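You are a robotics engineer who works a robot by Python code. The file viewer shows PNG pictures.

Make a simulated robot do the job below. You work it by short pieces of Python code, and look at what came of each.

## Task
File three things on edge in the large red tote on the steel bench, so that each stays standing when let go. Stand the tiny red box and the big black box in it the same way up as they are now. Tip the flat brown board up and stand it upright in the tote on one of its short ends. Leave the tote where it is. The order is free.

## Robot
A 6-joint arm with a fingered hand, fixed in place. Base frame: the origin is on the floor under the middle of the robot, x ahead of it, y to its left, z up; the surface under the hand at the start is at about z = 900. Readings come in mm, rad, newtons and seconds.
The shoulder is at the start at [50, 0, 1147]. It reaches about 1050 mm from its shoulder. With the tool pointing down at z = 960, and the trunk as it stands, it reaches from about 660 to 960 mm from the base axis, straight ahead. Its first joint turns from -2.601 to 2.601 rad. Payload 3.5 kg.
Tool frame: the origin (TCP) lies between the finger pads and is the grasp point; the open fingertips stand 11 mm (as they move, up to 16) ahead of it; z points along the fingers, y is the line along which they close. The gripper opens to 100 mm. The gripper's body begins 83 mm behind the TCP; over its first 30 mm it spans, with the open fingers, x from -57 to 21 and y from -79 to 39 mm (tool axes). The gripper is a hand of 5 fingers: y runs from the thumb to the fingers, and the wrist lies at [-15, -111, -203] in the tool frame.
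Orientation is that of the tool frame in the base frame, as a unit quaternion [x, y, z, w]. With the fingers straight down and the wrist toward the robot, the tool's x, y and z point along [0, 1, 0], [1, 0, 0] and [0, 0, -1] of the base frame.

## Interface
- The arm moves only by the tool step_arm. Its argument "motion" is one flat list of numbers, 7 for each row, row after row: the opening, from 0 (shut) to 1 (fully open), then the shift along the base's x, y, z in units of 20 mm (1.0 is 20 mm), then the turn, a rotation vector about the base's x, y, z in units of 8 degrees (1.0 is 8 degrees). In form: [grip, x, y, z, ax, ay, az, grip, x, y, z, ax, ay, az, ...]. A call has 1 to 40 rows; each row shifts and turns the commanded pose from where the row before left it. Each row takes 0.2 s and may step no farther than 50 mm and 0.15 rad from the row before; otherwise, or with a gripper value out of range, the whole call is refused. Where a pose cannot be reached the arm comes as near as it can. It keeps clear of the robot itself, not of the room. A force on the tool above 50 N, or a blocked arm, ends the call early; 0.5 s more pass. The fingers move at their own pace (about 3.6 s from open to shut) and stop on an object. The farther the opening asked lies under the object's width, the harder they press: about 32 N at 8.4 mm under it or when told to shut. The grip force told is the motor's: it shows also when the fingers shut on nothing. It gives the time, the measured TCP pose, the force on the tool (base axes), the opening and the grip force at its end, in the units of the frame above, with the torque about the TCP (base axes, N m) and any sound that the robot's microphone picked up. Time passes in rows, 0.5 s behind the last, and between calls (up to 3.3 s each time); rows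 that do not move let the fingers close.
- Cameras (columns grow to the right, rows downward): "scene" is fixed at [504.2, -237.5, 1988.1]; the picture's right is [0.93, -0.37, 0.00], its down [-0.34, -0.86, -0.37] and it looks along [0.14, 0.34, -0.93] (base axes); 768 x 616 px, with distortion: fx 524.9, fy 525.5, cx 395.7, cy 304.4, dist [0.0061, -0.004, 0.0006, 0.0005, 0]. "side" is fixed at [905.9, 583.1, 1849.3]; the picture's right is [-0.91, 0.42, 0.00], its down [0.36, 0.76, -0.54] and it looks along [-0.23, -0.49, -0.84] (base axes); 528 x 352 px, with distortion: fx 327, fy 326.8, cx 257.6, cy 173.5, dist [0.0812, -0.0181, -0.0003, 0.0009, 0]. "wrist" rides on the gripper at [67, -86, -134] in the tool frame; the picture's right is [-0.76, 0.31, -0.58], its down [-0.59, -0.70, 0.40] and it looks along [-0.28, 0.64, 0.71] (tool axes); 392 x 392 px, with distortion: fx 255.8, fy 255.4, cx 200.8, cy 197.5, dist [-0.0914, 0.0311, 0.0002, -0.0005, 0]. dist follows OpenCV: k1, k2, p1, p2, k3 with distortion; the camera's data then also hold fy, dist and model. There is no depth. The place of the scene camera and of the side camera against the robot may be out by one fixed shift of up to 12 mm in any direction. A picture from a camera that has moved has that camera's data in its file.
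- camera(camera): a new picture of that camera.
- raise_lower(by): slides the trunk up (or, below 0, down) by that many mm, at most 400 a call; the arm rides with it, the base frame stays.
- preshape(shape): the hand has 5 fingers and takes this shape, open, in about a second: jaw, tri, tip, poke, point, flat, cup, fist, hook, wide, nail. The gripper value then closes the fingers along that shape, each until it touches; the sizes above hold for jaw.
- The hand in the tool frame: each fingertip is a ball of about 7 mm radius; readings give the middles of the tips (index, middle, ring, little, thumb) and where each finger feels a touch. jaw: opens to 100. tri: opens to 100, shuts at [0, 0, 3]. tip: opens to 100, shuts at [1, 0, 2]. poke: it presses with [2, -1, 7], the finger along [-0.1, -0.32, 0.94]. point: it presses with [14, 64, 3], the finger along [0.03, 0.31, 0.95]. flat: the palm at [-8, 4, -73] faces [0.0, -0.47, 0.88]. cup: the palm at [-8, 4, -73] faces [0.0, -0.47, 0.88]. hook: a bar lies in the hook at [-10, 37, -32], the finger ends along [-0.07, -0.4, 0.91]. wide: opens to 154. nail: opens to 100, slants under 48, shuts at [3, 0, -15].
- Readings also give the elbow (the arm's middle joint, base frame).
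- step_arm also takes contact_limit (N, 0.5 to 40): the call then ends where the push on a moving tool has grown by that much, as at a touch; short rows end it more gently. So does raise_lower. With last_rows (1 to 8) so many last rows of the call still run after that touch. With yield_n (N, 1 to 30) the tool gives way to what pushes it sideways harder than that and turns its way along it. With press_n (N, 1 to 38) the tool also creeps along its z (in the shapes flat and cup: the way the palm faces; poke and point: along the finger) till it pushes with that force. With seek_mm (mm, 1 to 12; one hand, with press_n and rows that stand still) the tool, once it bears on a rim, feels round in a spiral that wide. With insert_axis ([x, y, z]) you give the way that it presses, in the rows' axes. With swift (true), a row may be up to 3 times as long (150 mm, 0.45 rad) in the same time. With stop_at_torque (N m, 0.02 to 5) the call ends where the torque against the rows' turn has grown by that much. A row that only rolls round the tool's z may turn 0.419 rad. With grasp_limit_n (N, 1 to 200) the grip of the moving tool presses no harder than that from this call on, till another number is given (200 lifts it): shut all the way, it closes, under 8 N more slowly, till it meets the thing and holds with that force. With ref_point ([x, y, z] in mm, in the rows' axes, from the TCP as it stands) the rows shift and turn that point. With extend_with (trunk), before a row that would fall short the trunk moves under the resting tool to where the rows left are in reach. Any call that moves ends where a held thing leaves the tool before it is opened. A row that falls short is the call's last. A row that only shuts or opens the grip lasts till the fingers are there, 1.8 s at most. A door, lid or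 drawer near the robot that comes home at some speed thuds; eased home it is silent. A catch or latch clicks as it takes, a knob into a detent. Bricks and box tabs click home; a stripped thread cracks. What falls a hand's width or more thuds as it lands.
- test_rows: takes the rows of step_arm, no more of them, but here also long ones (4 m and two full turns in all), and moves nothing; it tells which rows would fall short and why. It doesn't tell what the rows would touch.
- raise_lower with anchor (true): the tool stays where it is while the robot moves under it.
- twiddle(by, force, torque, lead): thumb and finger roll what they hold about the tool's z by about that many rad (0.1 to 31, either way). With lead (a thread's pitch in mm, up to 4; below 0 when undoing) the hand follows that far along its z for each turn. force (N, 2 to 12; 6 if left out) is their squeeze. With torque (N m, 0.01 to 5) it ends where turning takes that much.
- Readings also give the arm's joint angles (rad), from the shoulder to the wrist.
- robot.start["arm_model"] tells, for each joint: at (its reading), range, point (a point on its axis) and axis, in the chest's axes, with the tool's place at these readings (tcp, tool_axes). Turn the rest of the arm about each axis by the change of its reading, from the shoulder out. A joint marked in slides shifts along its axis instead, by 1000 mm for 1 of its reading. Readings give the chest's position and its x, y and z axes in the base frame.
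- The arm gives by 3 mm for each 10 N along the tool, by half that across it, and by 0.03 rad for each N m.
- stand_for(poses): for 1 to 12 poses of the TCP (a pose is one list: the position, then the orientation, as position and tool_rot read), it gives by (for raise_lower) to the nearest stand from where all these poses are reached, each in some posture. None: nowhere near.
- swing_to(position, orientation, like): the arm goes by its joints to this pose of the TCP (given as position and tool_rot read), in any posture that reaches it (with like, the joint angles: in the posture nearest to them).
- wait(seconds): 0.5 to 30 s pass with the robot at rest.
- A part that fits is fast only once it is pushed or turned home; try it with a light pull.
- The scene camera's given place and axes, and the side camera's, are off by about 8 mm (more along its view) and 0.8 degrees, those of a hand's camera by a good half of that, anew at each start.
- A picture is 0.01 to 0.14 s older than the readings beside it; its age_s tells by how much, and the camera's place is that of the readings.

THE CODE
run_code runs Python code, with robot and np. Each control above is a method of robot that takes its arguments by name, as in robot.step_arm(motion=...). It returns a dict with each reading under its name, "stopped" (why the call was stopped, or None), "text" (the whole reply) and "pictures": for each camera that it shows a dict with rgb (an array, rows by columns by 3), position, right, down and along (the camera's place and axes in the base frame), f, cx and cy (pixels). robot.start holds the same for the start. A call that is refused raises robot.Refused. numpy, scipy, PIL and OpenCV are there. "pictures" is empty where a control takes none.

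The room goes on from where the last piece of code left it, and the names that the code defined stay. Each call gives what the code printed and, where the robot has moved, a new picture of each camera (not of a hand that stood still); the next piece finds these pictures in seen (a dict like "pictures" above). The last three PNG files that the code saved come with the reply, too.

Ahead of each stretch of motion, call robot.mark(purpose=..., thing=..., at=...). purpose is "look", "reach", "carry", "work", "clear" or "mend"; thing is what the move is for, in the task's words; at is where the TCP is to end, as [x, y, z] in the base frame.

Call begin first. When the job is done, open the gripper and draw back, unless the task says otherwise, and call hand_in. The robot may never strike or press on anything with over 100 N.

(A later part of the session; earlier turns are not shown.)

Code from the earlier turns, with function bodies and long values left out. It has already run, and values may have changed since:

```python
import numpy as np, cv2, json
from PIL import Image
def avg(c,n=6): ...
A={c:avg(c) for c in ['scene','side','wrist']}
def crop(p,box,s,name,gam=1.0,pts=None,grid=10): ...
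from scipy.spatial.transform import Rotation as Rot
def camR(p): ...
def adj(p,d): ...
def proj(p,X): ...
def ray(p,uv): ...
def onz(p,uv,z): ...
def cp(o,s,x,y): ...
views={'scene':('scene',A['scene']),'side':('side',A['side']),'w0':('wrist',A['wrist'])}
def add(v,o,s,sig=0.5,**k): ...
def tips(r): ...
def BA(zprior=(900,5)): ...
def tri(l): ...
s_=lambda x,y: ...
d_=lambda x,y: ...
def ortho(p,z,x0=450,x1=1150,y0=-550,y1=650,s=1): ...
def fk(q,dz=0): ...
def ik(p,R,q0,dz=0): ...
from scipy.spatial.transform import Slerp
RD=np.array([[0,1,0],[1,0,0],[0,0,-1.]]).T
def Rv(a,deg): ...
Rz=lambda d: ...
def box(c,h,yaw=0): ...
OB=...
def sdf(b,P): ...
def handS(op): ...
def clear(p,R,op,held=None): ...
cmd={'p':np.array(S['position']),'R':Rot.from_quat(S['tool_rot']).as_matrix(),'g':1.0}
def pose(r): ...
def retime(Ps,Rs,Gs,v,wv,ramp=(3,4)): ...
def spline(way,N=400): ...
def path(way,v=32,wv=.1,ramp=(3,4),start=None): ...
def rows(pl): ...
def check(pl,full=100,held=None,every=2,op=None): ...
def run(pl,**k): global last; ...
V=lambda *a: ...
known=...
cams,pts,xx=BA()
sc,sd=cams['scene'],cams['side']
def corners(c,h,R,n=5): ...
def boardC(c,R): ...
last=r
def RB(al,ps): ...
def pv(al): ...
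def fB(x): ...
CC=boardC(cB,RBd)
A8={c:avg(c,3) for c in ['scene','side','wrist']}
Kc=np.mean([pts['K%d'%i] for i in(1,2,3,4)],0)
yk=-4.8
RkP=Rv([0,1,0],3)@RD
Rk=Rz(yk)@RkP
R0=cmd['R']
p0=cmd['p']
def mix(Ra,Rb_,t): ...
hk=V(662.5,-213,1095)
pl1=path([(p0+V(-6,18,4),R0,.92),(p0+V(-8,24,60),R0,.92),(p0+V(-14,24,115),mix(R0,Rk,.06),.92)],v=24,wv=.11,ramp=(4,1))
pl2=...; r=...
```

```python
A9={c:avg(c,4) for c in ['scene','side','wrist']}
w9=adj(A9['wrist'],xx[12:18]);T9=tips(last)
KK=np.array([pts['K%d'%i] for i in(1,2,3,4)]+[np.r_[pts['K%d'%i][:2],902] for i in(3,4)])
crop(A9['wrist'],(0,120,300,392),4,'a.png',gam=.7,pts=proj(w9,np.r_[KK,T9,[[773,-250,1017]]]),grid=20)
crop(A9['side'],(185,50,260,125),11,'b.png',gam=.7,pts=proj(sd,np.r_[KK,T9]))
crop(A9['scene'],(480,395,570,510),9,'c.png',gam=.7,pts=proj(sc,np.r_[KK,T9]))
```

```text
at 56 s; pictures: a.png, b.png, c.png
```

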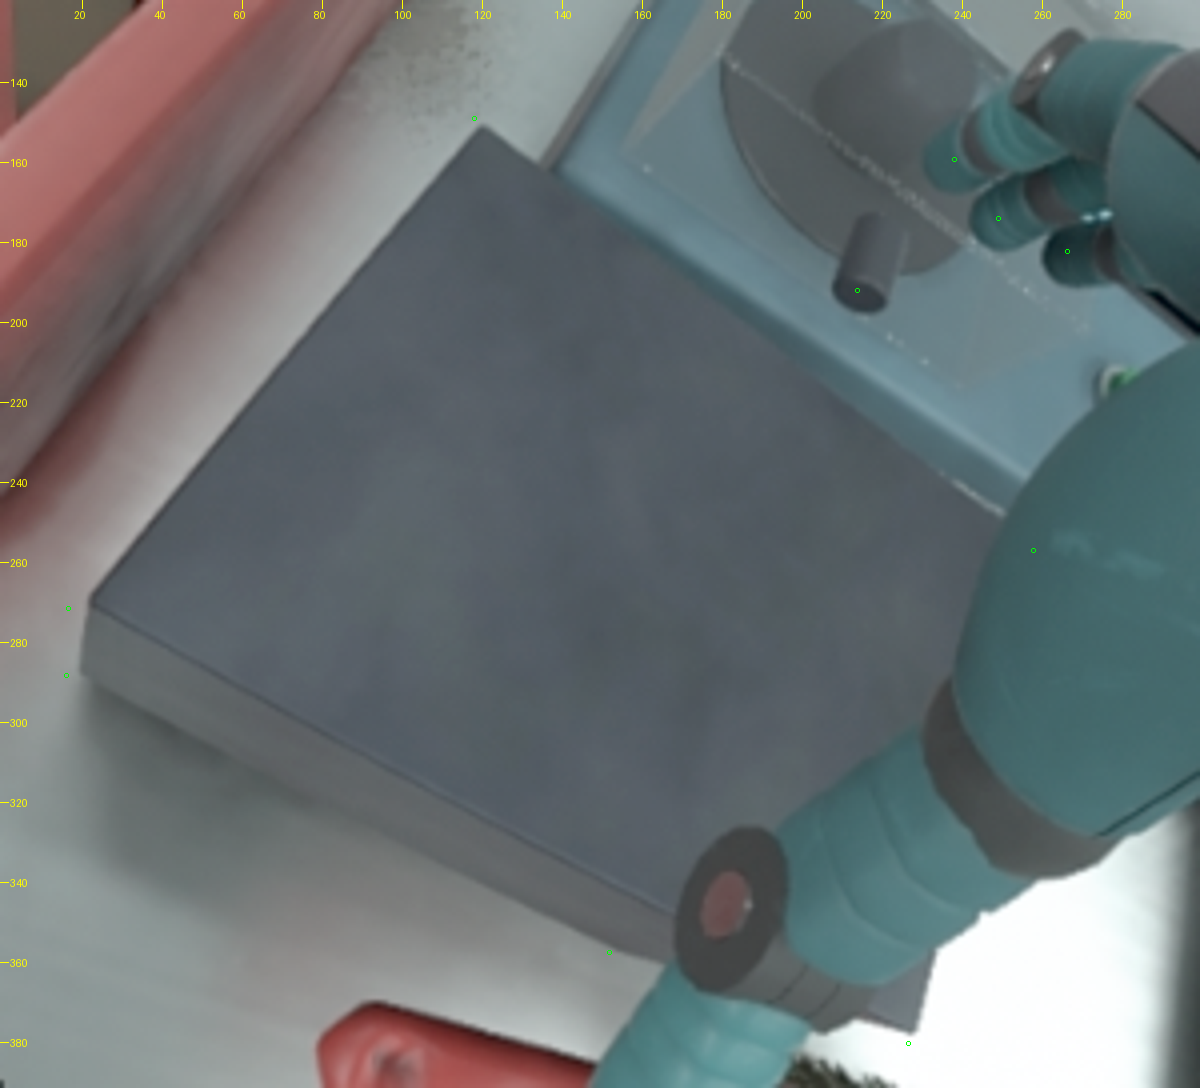

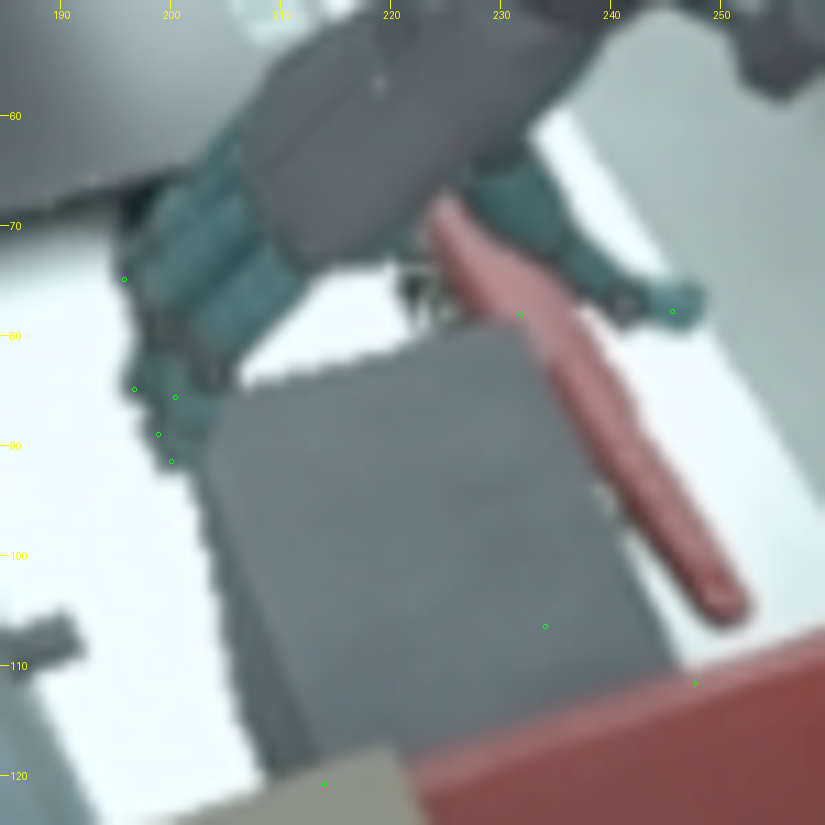

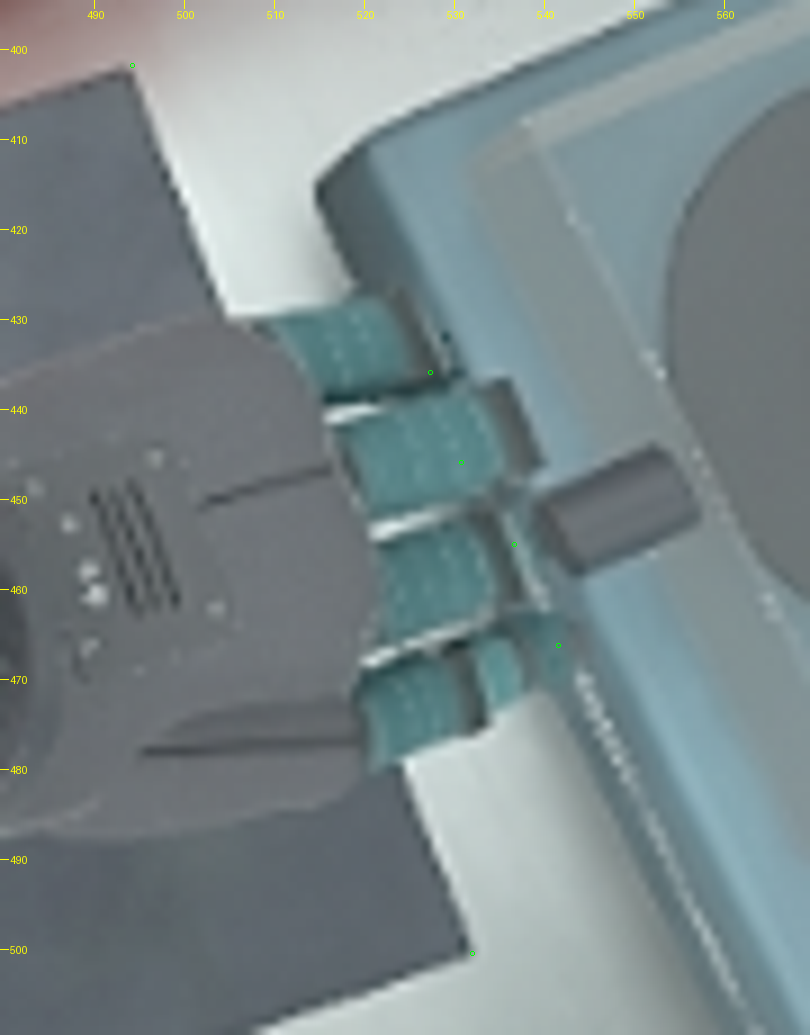

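```python
views['w9']=('wrist',A9['wrist'])
add('w9',(0,120),4,sig=.6,K1=(482,123),K4=(88,600),K4b=(79,673),K3=(916,1036),K3b=(618,952))
known+=[('side',T9[4],cp((185,50),11,680,307),.8),('w9',T9[0],cp((0,120),4,952,162),1.5),('w9',T9[1],cp((0,120),4,999,221),1.5),('w9',T9[2],cp((0,120),4,1071,257),1.5)]
cams,pts,xx=BA();sc,sd=cams['scene'],cams['side']
for n in ['K1','K2','K3','K4']:print(n,pts[n])
for a,b in [('K1','K2'),('K3','K4'),('K1','K4'),('K2','K3')]:
    d=pts[a]-pts[b]; print(a,b,np.linalg.norm(d).round(1),np.degrees(np.arctan2(d[1],d[0])).round(1))
Kc=np.mean([pts['K%d'%i] for i in(1,2,3,4)],0);print(Kc)
```

```text
rms 0.5010691297555943 bench 901.5571831331838
[ 7.78  3.   -2.67] [-0.3  -0.54  0.94]
[-3.56  1.79  2.45] [ 0.18 -0.   -0.34]
[-4.31 -2.86  4.46] [-0.25  0.16 -0.21]
big side D4 [3.13 0.3 ]
K1 [ 729.88 -138.12 1041.86]
K2 [ 715.03 -311.33 1041.86]
K3 [ 600.04 -302.06 1041.86]
K4 [ 614.55 -129.1  1041.9 ]
K1 K2 173.8 85.1
K3 K4 173.6 -94.8
K1 K4 115.7 -4.5
K2 K3 115.4 -4.6
[ 664.88 -220.15 1041.87]
at 56 s; pictures: none, as the robot has not moved
```

```python
pk=V(664.5,-215.5,1023.5)
robot.mark(purpose='reach',thing='big black box',at=[664,-216,1025])
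r=run(path([(pk+V(0,0,9),Rk,.9)],v=18,ramp=(2,2)))
r=run([(pk+V(0,0,d),Rk,.9) for d in(5.5,2.5,0)],contact_limit=3)
if not r['stopped']:
    r=run([(pk,Rk,0.)]*10)
```

```text
clock: 57.3
position: [665.1, -216.0, 1032.9]
tool_rot: [0.735, 0.677, -0.022, -0.018]
force: [-0.1, 1.0, -0.5]
moment: [-0.04, -0.02, -0.02]
opening: 138.6
grip_force: 0.2
shape: wide
fingertips: [[5.9, 74.7, -12.3], [-10.9, 76.6, -8.4], [-27.2, 76.7, -12.8], [-44.0, 71.3, -35.6], [-0.7, -77.6, -9.1]]
joint angles: [0.407, 1.625, 0.0, 0.08, 0.195, -1.065, -0.37]
elbow: [474.7, -182.0, 1235.2]
joints allow a turn about the tool's z of: [2.269, -0.873]
trunk travel left (down, up): [-706.0, 4.0]
chest position: [-0.5, 0.8, 1210.8]
chest axes: [[1.0, 0.0, 0.0007], [0.0, 1.0, -0.0002], [-0.0007, 0.0002, 1.0]]
cmd [ 664.5 -215.5 1032.5] rot err deg [-0.44  0.26  0.11]
clock: 58.3
position: [664.1, -216.8, 1023.7]
tool_rot: [0.735, 0.677, -0.022, -0.018]
force: [-1.1, -0.2, 0.6]
moment: [0.01, -0.02, 0.01]
opening: 138.6
grip_force: 0.0
shape: wide
fingertips: [[5.9, 74.7, -12.3], [-10.9, 76.6, -8.4], [-27.2, 76.7, -12.8], [-44.0, 71.3, -35.6], [-0.7, -77.6, -9.1]]
touch: [-, -, -, -, [-0.4, -58.3, -13.5]]
joint angles: [0.407, 1.609, 0.0, 0.08, 0.197, -1.051, -0.374]
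elbow: [471.4, -181.6, 1230.5]
joints allow a turn about the tool's z of: [2.269, -0.873]
trunk travel left (down, up): [-706.0, 4.0]
chest position: [-0.6, 0.8, 1210.8]
chest axes: [[1.0, 0.0, 0.0007], [0.0, 1.0, -0.0002], [-0.0007, 0.0002, 1.0]]
cmd [ 664.5 -215.5 1023.5] rot err deg [-0.44  0.26  0.11]
clock: 61.3
position: [665.8, -216.1, 1025.9]
tool_rot: [0.736, 0.676, -0.02, -0.015]
force: [2.1, -0.6, 4.0]
mean force: [2.05, -0.22, 2.47]
moment: [0.01, -0.13, 0.01]
opening: 117.2
grip_force: 4.9
shape: wide
fingertips: [[5.5, 65.6, -6.1], [-11.5, 63.8, -0.3], [-27.9, 67.0, -5.1], [-43.1, 56.5, -23.0], [-0.4, -69.7, -2.2]]
touch: [[6.8, 55.1, -18.1], [-10.7, 55.9, -16.8], [-28.4, 56.1, -17.0], [-43.0, 55.6, -17.3], [0.3, -60.4, -12.5]]
joint angles: [0.407, 1.611, 0.0, 0.08, 0.199, -1.047, -0.375]
elbow: [473.7, -183.2, 1228.6]
joints allow a turn about the tool's z of: [2.269, -0.873]
trunk travel left (down, up): [-706.0, 4.0]
chest position: [-0.4, 0.8, 1210.9]
chest axes: [[1.0, 0.0, 0.0006], [0.0, 1.0, -0.0002], [-0.0006, 0.0002, 1.0]]
cmd [ 664.5 -215.5 1023.5] rot err deg [-0.54 -0.14 -0.05]
at 61 s; pictures: scene, wrist, side
```

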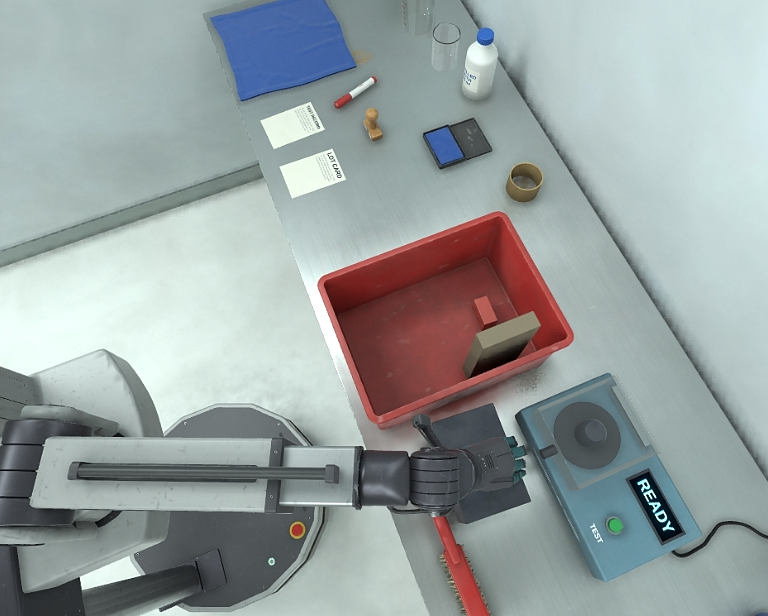

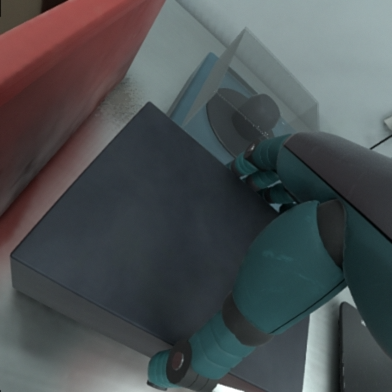

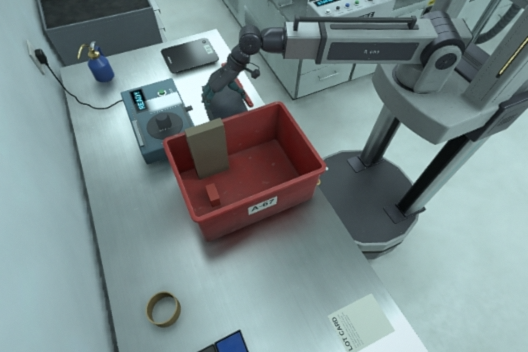

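```python
r=robot.wait(seconds=1.5);last=r;print(r['text'])
```

```text
clock: 62.8
position: [664.7, -216.0, 1027.0]
tool_rot: [0.736, 0.677, -0.018, -0.012]
force: [3.2, -0.5, 4.7]
mean force: [3.06, -0.12, 4.26]
moment: [-0.04, -0.28, 0.03]
opening: 112.9
grip_force: 10.7
shape: wide
fingertips: [[5.8, 66.0, -5.2], [-10.3, 63.0, 0.6], [-27.5, 67.8, -6.8], [-43.0, 54.1, -20.4], [0.4, -66.3, -1.3]]
touch: [[7.4, 55.8, -17.2], [-11.1, 55.7, -16.8], -, [-42.4, 53.4, -16.3], [-0.1, -61.1, -10.4]]
joint angles: [0.407, 1.611, 0.0, 0.079, 0.202, -1.04, -0.377]
elbow: [475.0, -180.5, 1227.5]
trunk travel left (down, up): [-706.0, 4.0]
chest position: [-0.6, 0.9, 1210.9]
chest axes: [[1.0, 0.0, 0.0007], [0.0, 1.0, -0.0002], [-0.0007, 0.0002, 1.0]]
at 63 s; pictures: scene, wrist, side
```

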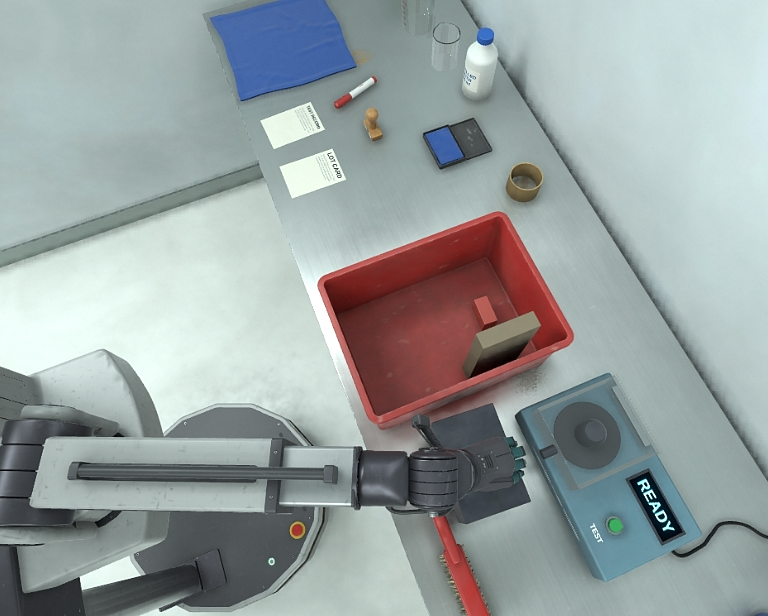

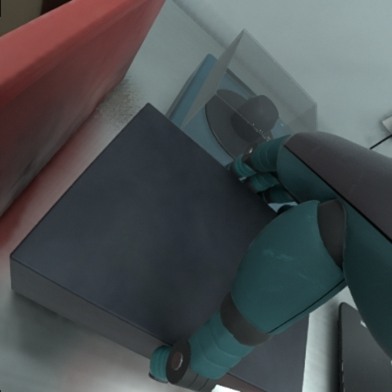

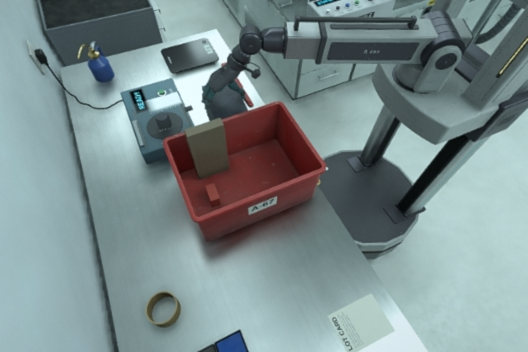

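```python
r=robot.wait(seconds=2.0);last=r;print(r['text'])
```

```text
clock: 64.8
position: [664.5, -216.1, 1027.2]
tool_rot: [0.735, 0.678, -0.018, -0.013]
force: [2.7, -1.3, 5.0]
mean force: [3.04, -0.32, 4.86]
moment: [-0.02, -0.25, 0.05]
opening: 113.7
grip_force: 26.3
shape: wide
fingertips: [[6.0, 64.4, -5.2], [-11.4, 62.8, 1.2], [-27.3, 65.6, -5.3], [-43.5, 53.0, -21.5], [0.9, -64.9, -1.2]]
touch: [[6.6, 55.9, -15.8], [-11.1, 56.3, -15.7], [-28.8, 56.2, -15.8], [-42.7, 53.5, -15.8], [0.1, -60.8, -8.1]]
joint angles: [0.408, 1.611, 0.0, 0.079, 0.204, -1.042, -0.38]
elbow: [470.2, -184.4, 1229.8]
trunk travel left (down, up): [-706.0, 4.0]
chest position: [-0.6, 0.8, 1210.9]
chest axes: [[1.0, 0.0, 0.0008], [0.0, 1.0, -0.0002], [-0.0008, 0.0002, 1.0]]
at 65 s; pictures: scene, wrist, side
```

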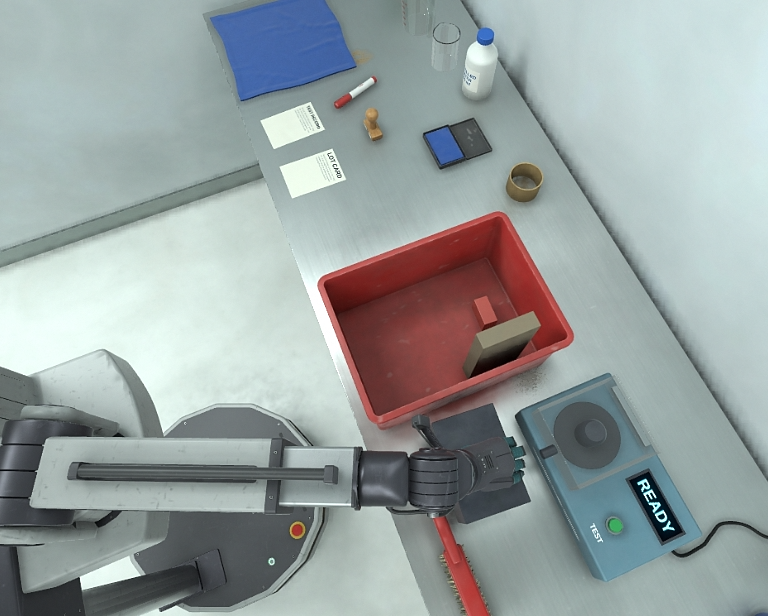

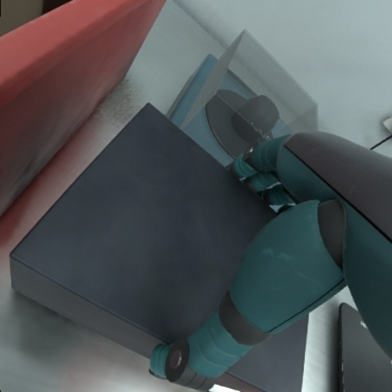

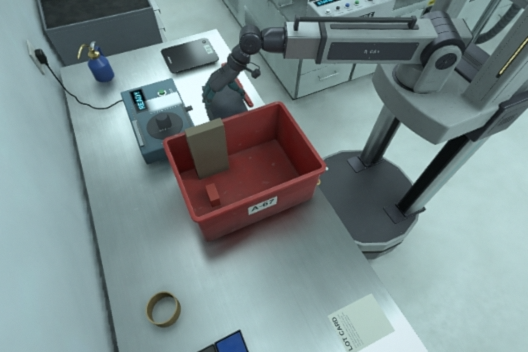

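```python
pgk,Rgk=pose(last);Wk=seen['wrist']
robot.mark(purpose='carry',thing='big black box',at=[645,62,1027])
r=run([(pk+V(0,0,d),Rk,0.) for d in(2,5,9,14,19,22)])
```

```text
clock: 66.5
position: [664.4, -216.9, 1044.8]
tool_rot: [0.736, 0.676, -0.022, -0.018]
force: [0.6, 0.4, -6.9]
moment: [-0.01, 0.0, -0.01]
opening: 109.8
grip_force: 32.4
shape: wide
fingertips: [[6.0, 64.4, -5.2], [-10.9, 62.9, 1.4], [-26.4, 65.3, -4.5], [-42.9, 53.3, -20.4], [1.7, -63.8, -0.2]]
touch: [[6.8, 56.8, -14.6], [-11.5, 57.2, -15.1], [-27.8, 56.9, -14.8], [-42.9, 52.9, -15.1], [2.0, -60.2, -8.0]]
joint angles: [0.407, 1.649, 0.0, 0.082, 0.194, -1.089, -0.367]
elbow: [473.7, -183.0, 1246.9]
joints allow a turn about the tool's z of: [2.269, -0.873]
trunk travel left (down, up): [-706.0, 4.0]
chest position: [-0.0, 0.6, 1210.8]
chest axes: [[1.0, 0.0, 0.0002], [0.0, 1.0, 0.0], [-0.0002, 0.0, 1.0]]
cmd [ 664.5 -215.5 1045.5] rot err deg [-0.44  0.26 -0.05]
at 67 s; pictures: scene, wrist, side
```

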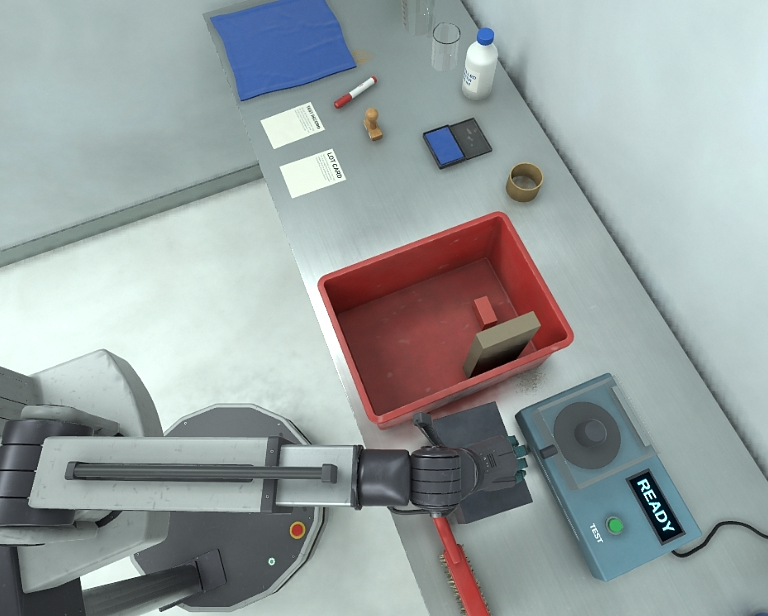

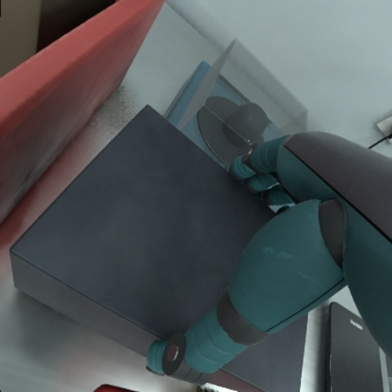

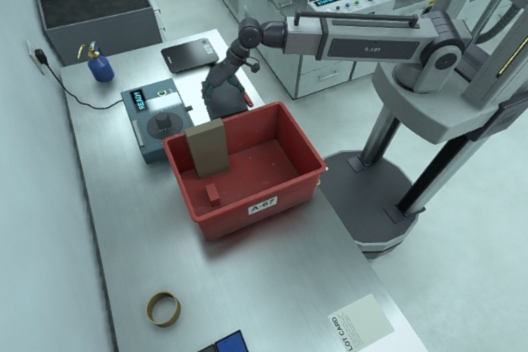

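```python
heldK=(corners(V(664.9,-220.1,971.7),V(58,87,70.5),Rz(yk),9)-pgk)@Rgk
pl=path([(V(660,-220,1150),Rk,0),(V(645,-215,1255),Rk,0),(V(640,68,1255),RkP,0),(V(642,68,1160),RkP,0),(V(642,68,1045),RkP,0)],v=27,ramp=(3,5))
check(pl,held=heldK,op=116)
t=robot.test_rows(motion=rows(pl));print(t['text'])
mn=min(clear(p,R,116,heldK)[0][0] for p,R,g in pl);print(mn)
if mn>=20 and t['text'].startswith('every'): r=run(pl)
```

```text
0 [ 664. -216. 1052.] [ 0.41  1.66  0.08  0.2  -1.1  -0.36]  [(17, 'brush', 'held'), (27, 'right', 'held')]
2 [ 663. -217. 1086.] [ 0.41  1.72  0.08  0.2  -1.16 -0.35]  [(16, 'brush', 'held'), (28, 'right', 'held')]
4 [ 659. -218. 1140.] [ 0.42  1.81  0.09  0.19 -1.25 -0.34]  [(29, 'right', 'held'), (36, 'brush', 'held')]
6 [ 654. -218. 1193.] [ 0.42  1.9   0.1   0.19 -1.34 -0.33]  [(29, 'right', 'held'), (59, 'lid', 'held')]
8 [ 647. -192. 1237.] [ 0.38  1.98  0.1   0.17 -1.41 -0.28]  [(30, 'right', 'held'), (57, 'board', 'held')]
10 [ 644. -141. 1251.] [ 0.29  2.02  0.09  0.13 -1.44 -0.21]  [(23, 'board', 'held'), (43, 'right', 'held')]
12 [ 643.  -87. 1255.] [ 0.19  2.04  0.08  0.08 -1.45 -0.13]  [(27, 'board', 'held'), (46, 'right', 'held')]
14 [ 642.  -33. 1254.] [ 0.09  2.04  0.07  0.03 -1.45 -0.05]  [(31, 'board', 'held'), (45, 'right', 'held')]
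16 [ 641.   20. 1247.] [-0.01  2.03  0.07 -0.02 -1.44  0.03]  [(32, 'board', 'held'), (41, 'right', 'held')]
18 [ 641.   65. 1220.] [-0.1   1.99  0.06 -0.06 -1.4   0.1 ]  [(32, 'board', 'held'), (37, 'left', 'held')]
20 [ 642.   68. 1166.] [-0.11  1.89  0.04 -0.06 -1.3   0.11]  [(31, 'board', 'held'), (32, 'left', 'held')]
22 [ 642.   68. 1112.] [-0.11  1.79  0.03 -0.06 -1.2   0.11]  [(30, 'board', 'held'), (32, 'left', 'held')]
24 [ 642.   68. 1072.] [-0.11  1.71  0.02 -0.07 -1.12  0.12]  [(30, 'board', 'held'), (32, 'left', 'held')]
26 [ 642.   68. 1049.] [-0.11  1.67  0.02 -0.07 -1.08  0.12]  [(30, 'board', 'held'), (32, 'left', 'held')]
27 [ 642.   68. 1045.] [-0.11  1.66  0.02 -0.07 -1.07  0.12]  [(30, 'board', 'held'), (32, 'left', 'held')]
every row is in reach
fingertips at the last pose, as now bent (base frame): [[706.0, 73.0, 1047.0], [704.0, 56.0, 1041.0], [706.0, 40.0, 1046.0], [695.0, 24.0, 1063.0], [577.0, 70.0, 1049.0]]
15
at 67 s; pictures: scene, wrist, side
```

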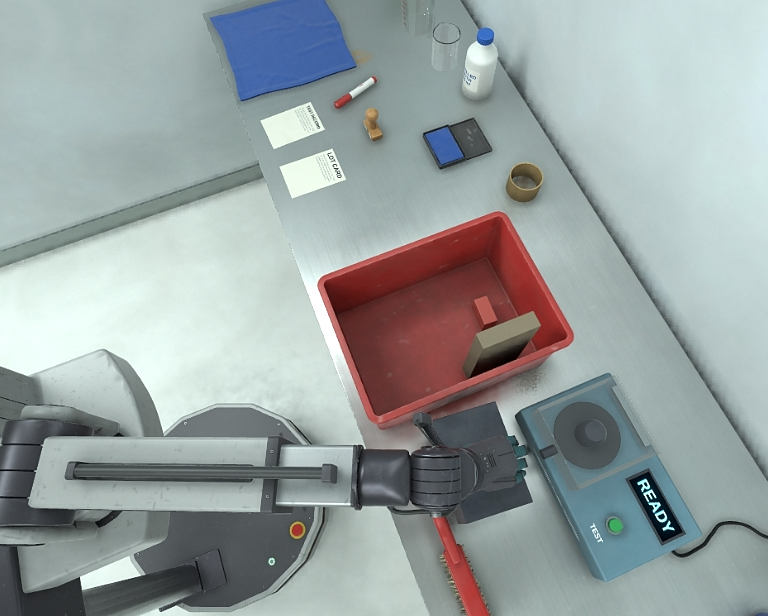

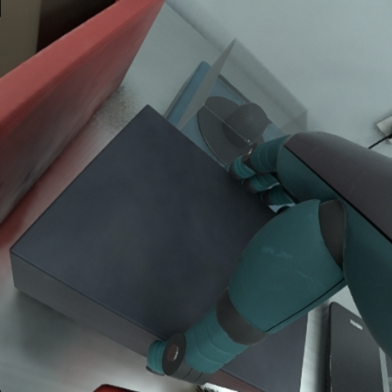

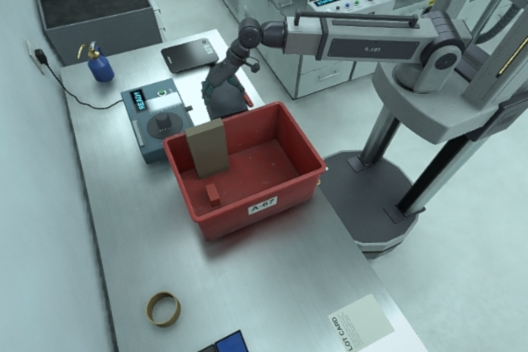

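```python
pl=path([(V(665,-220,1150),Rk,0),(V(634,-215,1255),Rk,0),(V(634,68,1255),RkP,0),(V(640,68,1160),RkP,0),(V(640,68,1045),RkP,0)],v=27,ramp=(3,5))
cl=sorted(clear(p,R,116,heldK)[0] for p,R,g in pl);print(cl[:8])
t=robot.test_rows(motion=rows(pl));print(t['text'])
if cl[0][0]>=15 and t['text'].startswith('every'): r=run(pl)
```

```text
[(17, 'brush', 'held'), (17, 'brush', 'held'), (17, 'brush', 'held'), (18, 'brush', 'held'), (27, 'right', 'held'), (28, 'right', 'held'), (29, 'right', 'held'), (29, 'right', 'held')]
every row is in reach
fingertips at the last pose, as now bent (base frame): [[704.0, 73.0, 1047.0], [702.0, 56.0, 1041.0], [704.0, 40.0, 1046.0], [693.0, 24.0, 1063.0], [575.0, 70.0, 1049.0]]
clock: 73.5
position: [638.4, 67.7, 1045.2]
tool_rot: [0.709, 0.705, -0.021, -0.017]
force: [0.5, -0.6, -6.7]
moment: [0.05, -0.01, 0.03]
opening: 110.3
grip_force: 32.1
shape: wide
fingertips: [[6.0, 64.4, -5.2], [-10.9, 62.9, 1.4], [-26.4, 65.3, -4.5], [-42.9, 51.0, -19.0], [0.4, -65.2, -0.2]]
touch: [[6.2, 57.6, -15.3], [-10.9, 56.5, -14.7], [-27.9, 57.4, -13.7], [-43.0, 51.1, -13.7], [-0.6, -59.5, -6.5]]
joint angles: [-0.106, 1.66, 0.0, 0.014, -0.073, -1.072, 0.127]
elbow: [441.8, 41.3, 1246.1]
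joints allow a turn about the tool's z of: [1.745, -1.222]
trunk travel left (down, up): [-706.0, 4.0]
chest position: [0.3, 1.3, 1210.6]
chest axes: [[1.0, 0.0, 0.0003], [0.0, 1.0, -0.0008], [-0.0003, 0.0008, 1.0]]
cmd [ 640.   68. 1045.] rot err deg [-0.33  0.08 -0.32]
at 73 s; pictures: scene, wrist, side
```

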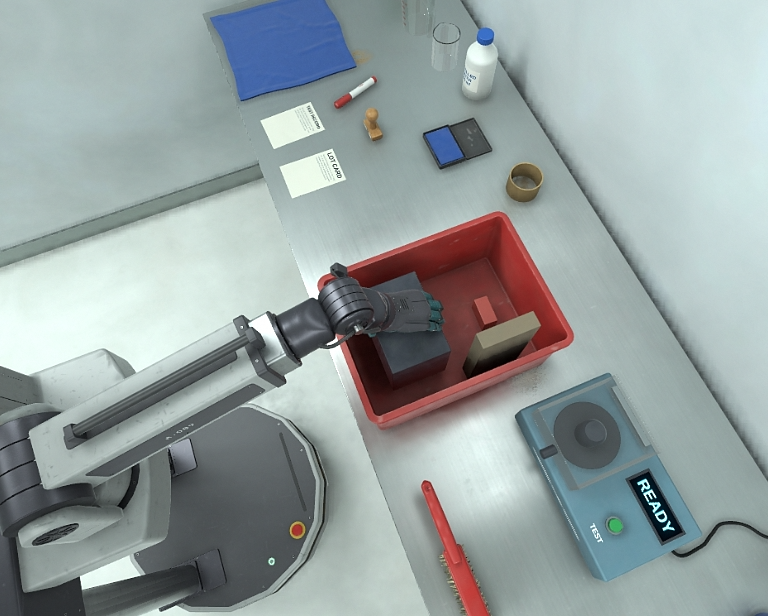

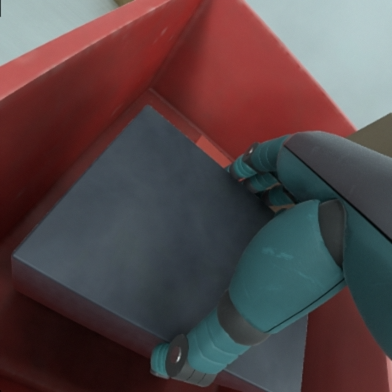

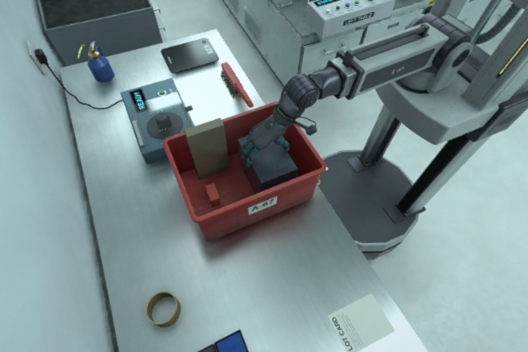

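```python
r=run([(V(640,68,z),RkP,0) for z in [1041,1037,1034,1032,1030,1028,1026,1024,1022]],contact_limit=8)
```

```text
clock: 75.4
position: [639.0, 67.3, 1032.0]
tool_rot: [0.709, 0.705, -0.019, -0.016]
force: [-0.6, 0.0, -5.1]
moment: [-0.03, -0.15, 0.0]
opening: 110.5
grip_force: 31.9
shape: wide
fingertips: [[6.0, 64.4, -5.2], [-10.9, 62.9, 1.4], [-26.1, 64.0, -4.4], [-42.9, 51.0, -19.0], [1.1, -65.1, -0.1]]
touch: [[5.9, 57.9, -15.4], [-11.1, 57.8, -14.2], [-28.6, 57.0, -14.6], [-43.5, 50.6, -14.3], [1.0, -60.4, -8.1]]
joint angles: [-0.106, 1.632, 0.0, 0.012, -0.077, -1.04, 0.131]
elbow: [434.6, 40.0, 1233.0]
joints allow a turn about the tool's z of: [1.92, -1.222]
trunk travel left (down, up): [-706.0, 4.0]
chest position: [0.1, 1.3, 1210.5]
chest axes: [[1.0, 0.0, 0.0005], [0.0, 1.0, -0.0008], [-0.0005, 0.0008, 1.0]]
stopped in row 7: the force on the tool changed by as much as was asked; the commanded pose now lies on the row's line, as far along as the tool got
cmd [ 639.    67.3 1032. ] rot err deg [0. 0. 0.]
at 75 s; pictures: scene, wrist, side
```

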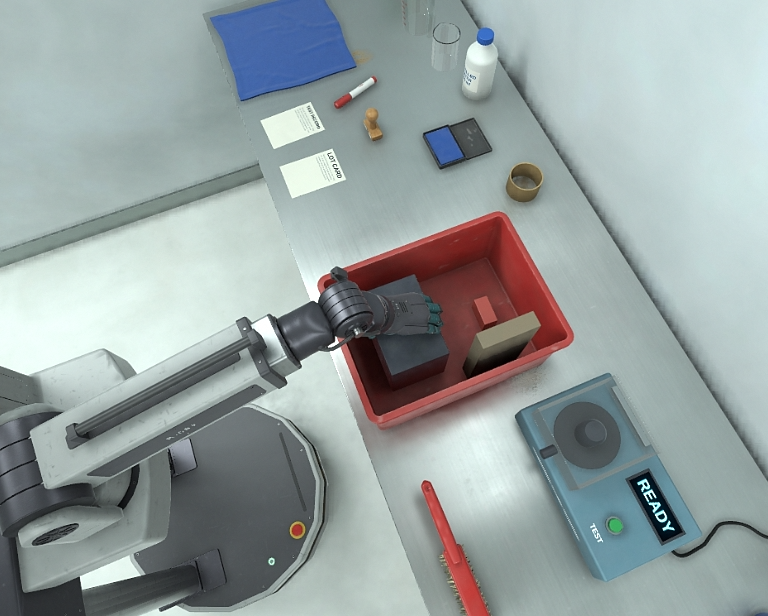

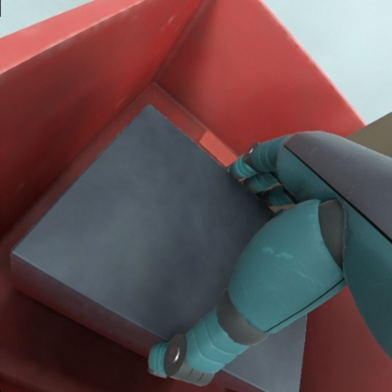

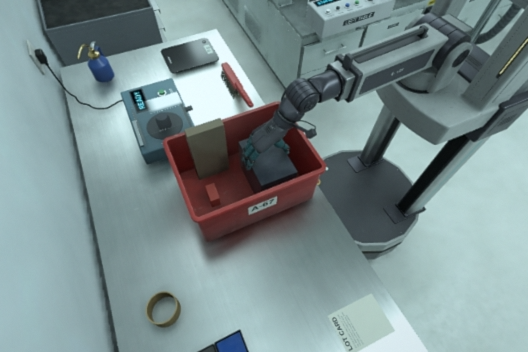

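```python
pp=cmd['p']-V(0,0,2);Rr=cmd['R']
robot.mark(purpose='clear',thing='big black box',at=[630,75,1250])
pl=[(pp,Rr,0),(pp,Rr,0),(pp,Rr,.92)]+path([(pp+V(-3,0,100),Rr,.92),(V(630,75,1250),Rr,.92)],v=30,ramp=(4,4),start=(pp,Rr,.92))
r=run(pl)
A10={c:avg(c,4) for c in ['scene','side']}
crop(A10['scene'],(310,200,590,440),4,'a.png',gam=.75,grid=20)
crop(A10['side'],(150,90,340,250),6,'b.png',gam=.7,grid=20)
df=np.abs(A10['scene']['rgb'].astype(int)-A['scene']['rgb'].astype(int)).max(2)
Image.fromarray(np.clip(df*3,0,255).astype(np.uint8)).save('c.png')
```

```text
clock: 80.6
position: [631.1, 74.0, 1249.5]
tool_rot: [0.71, 0.704, -0.02, -0.018]
force: [1.3, -0.3, 0.1]
moment: [0.02, 0.03, -0.01]
opening: 141.5
grip_force: 0.1
shape: wide
fingertips: [[6.8, 75.5, -13.2], [-11.0, 77.9, -9.9], [-28.3, 79.0, -14.2], [-45.6, 71.9, -36.7], [0.0, -78.5, -10.2]]
joint angles: [-0.124, 2.042, 0.0, 0.065, -0.075, -1.456, 0.115]
elbow: [443.0, 50.2, 1414.0]
joints allow a turn about the tool's z of: [1.396, -1.047]
trunk travel left (down, up): [-706.0, 4.0]
chest position: [-0.2, 1.3, 1210.6]
chest axes: [[1.0, 0.0, 0.0007], [0.0, 1.0, -0.0008], [-0.0007, 0.0008, 1.0]]
cmd [ 630.   75. 1250.] rot err deg [ 0.08  0.24 -0.16]
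at 81 s; pictures: scene, wrist, side, a.png, b.png, c.png
```

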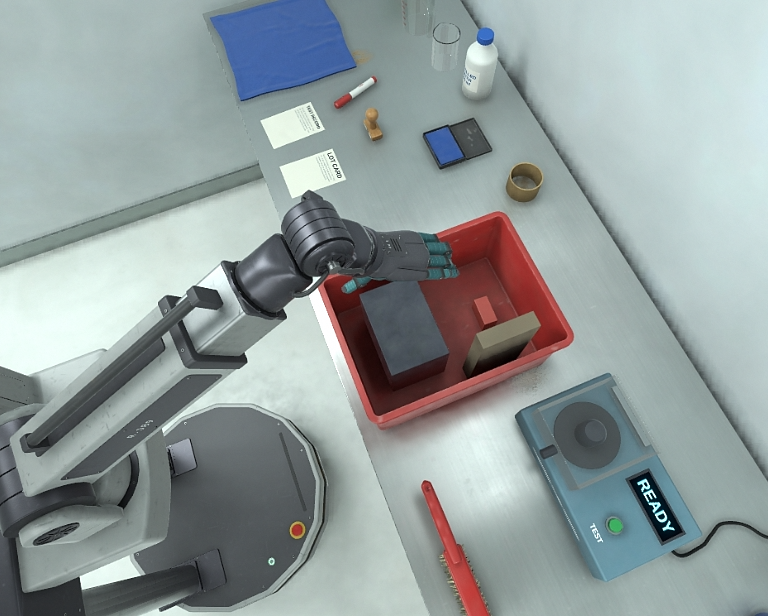

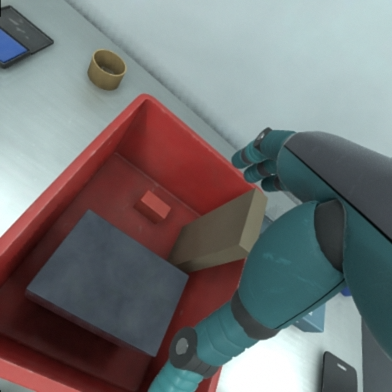

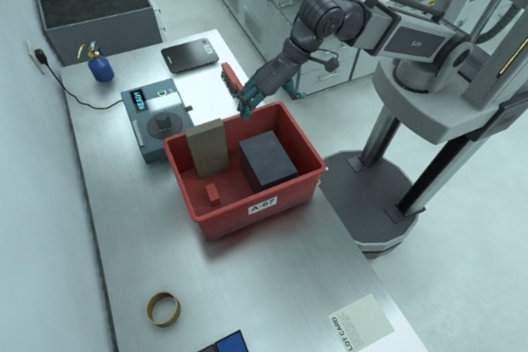

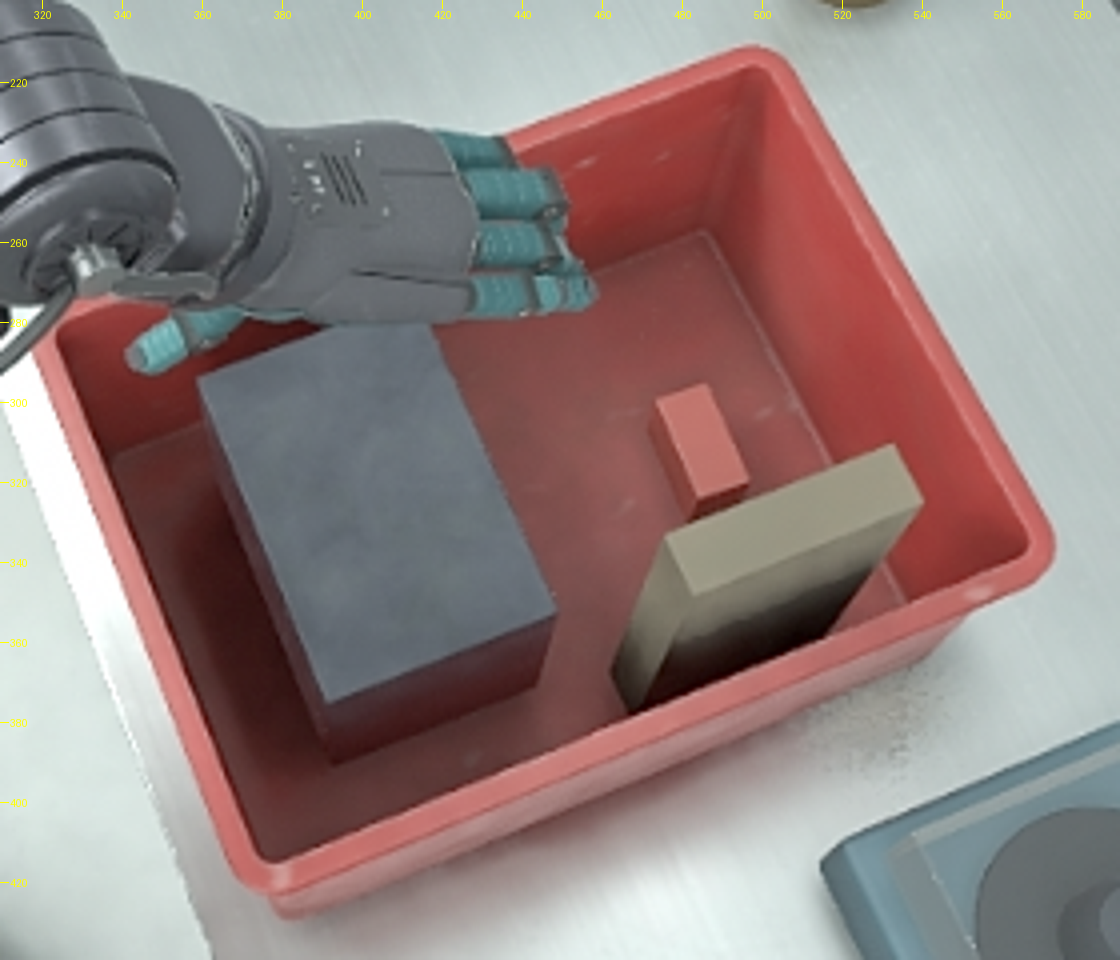

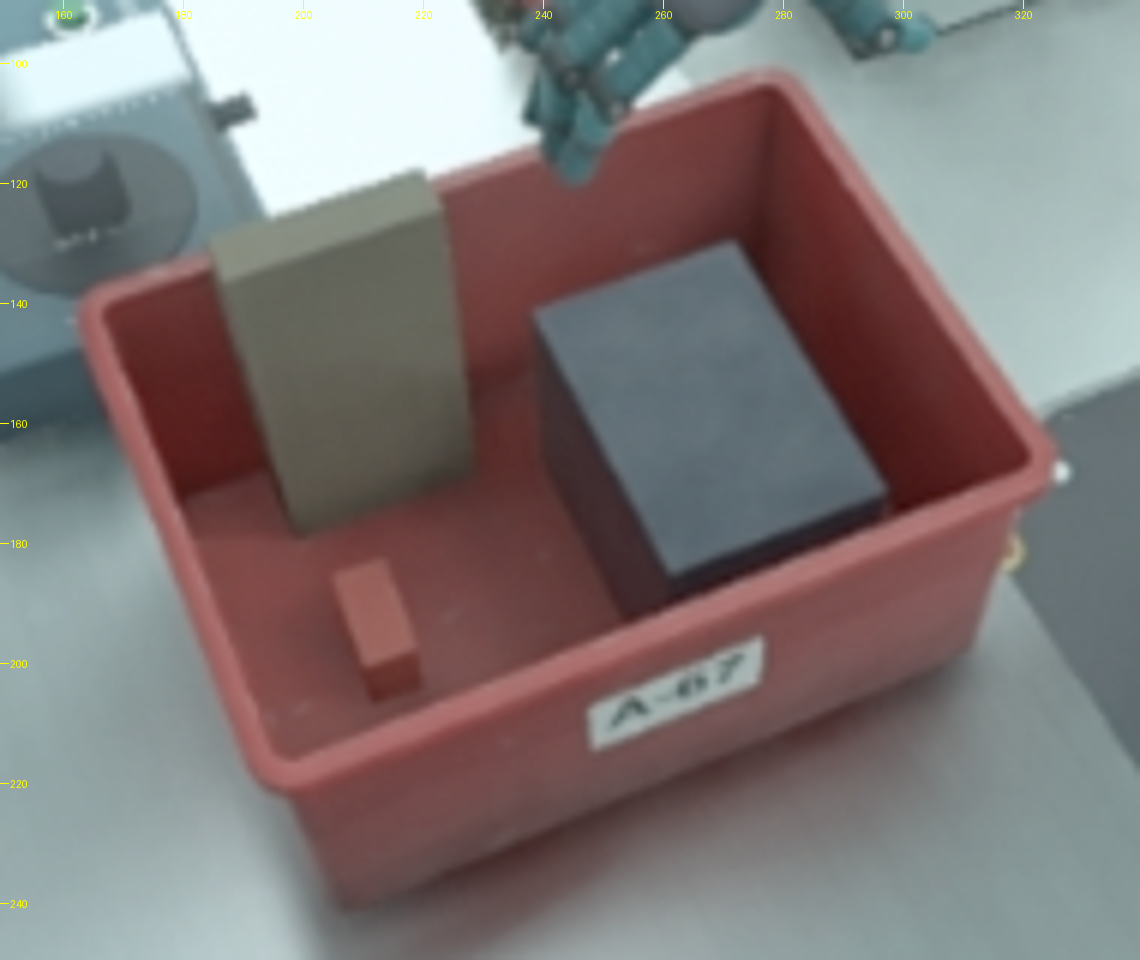

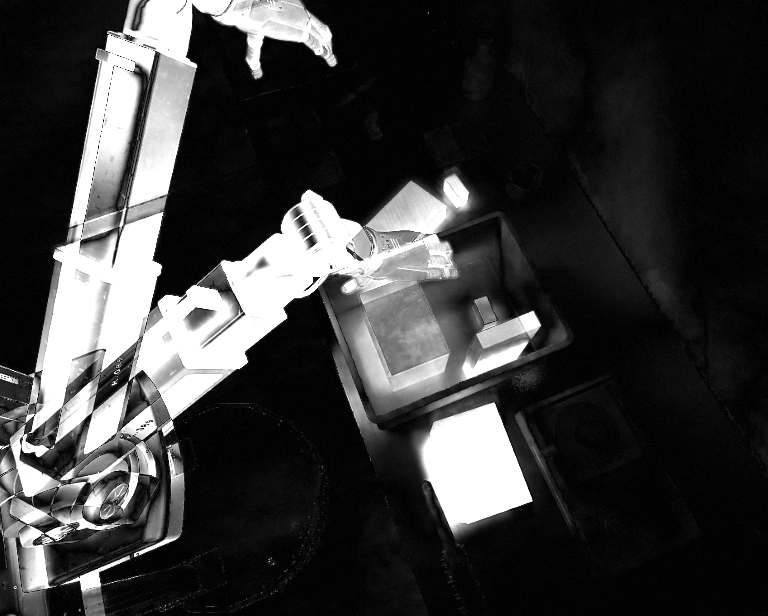

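Request:
hand_in()

```text
Handed in.
```

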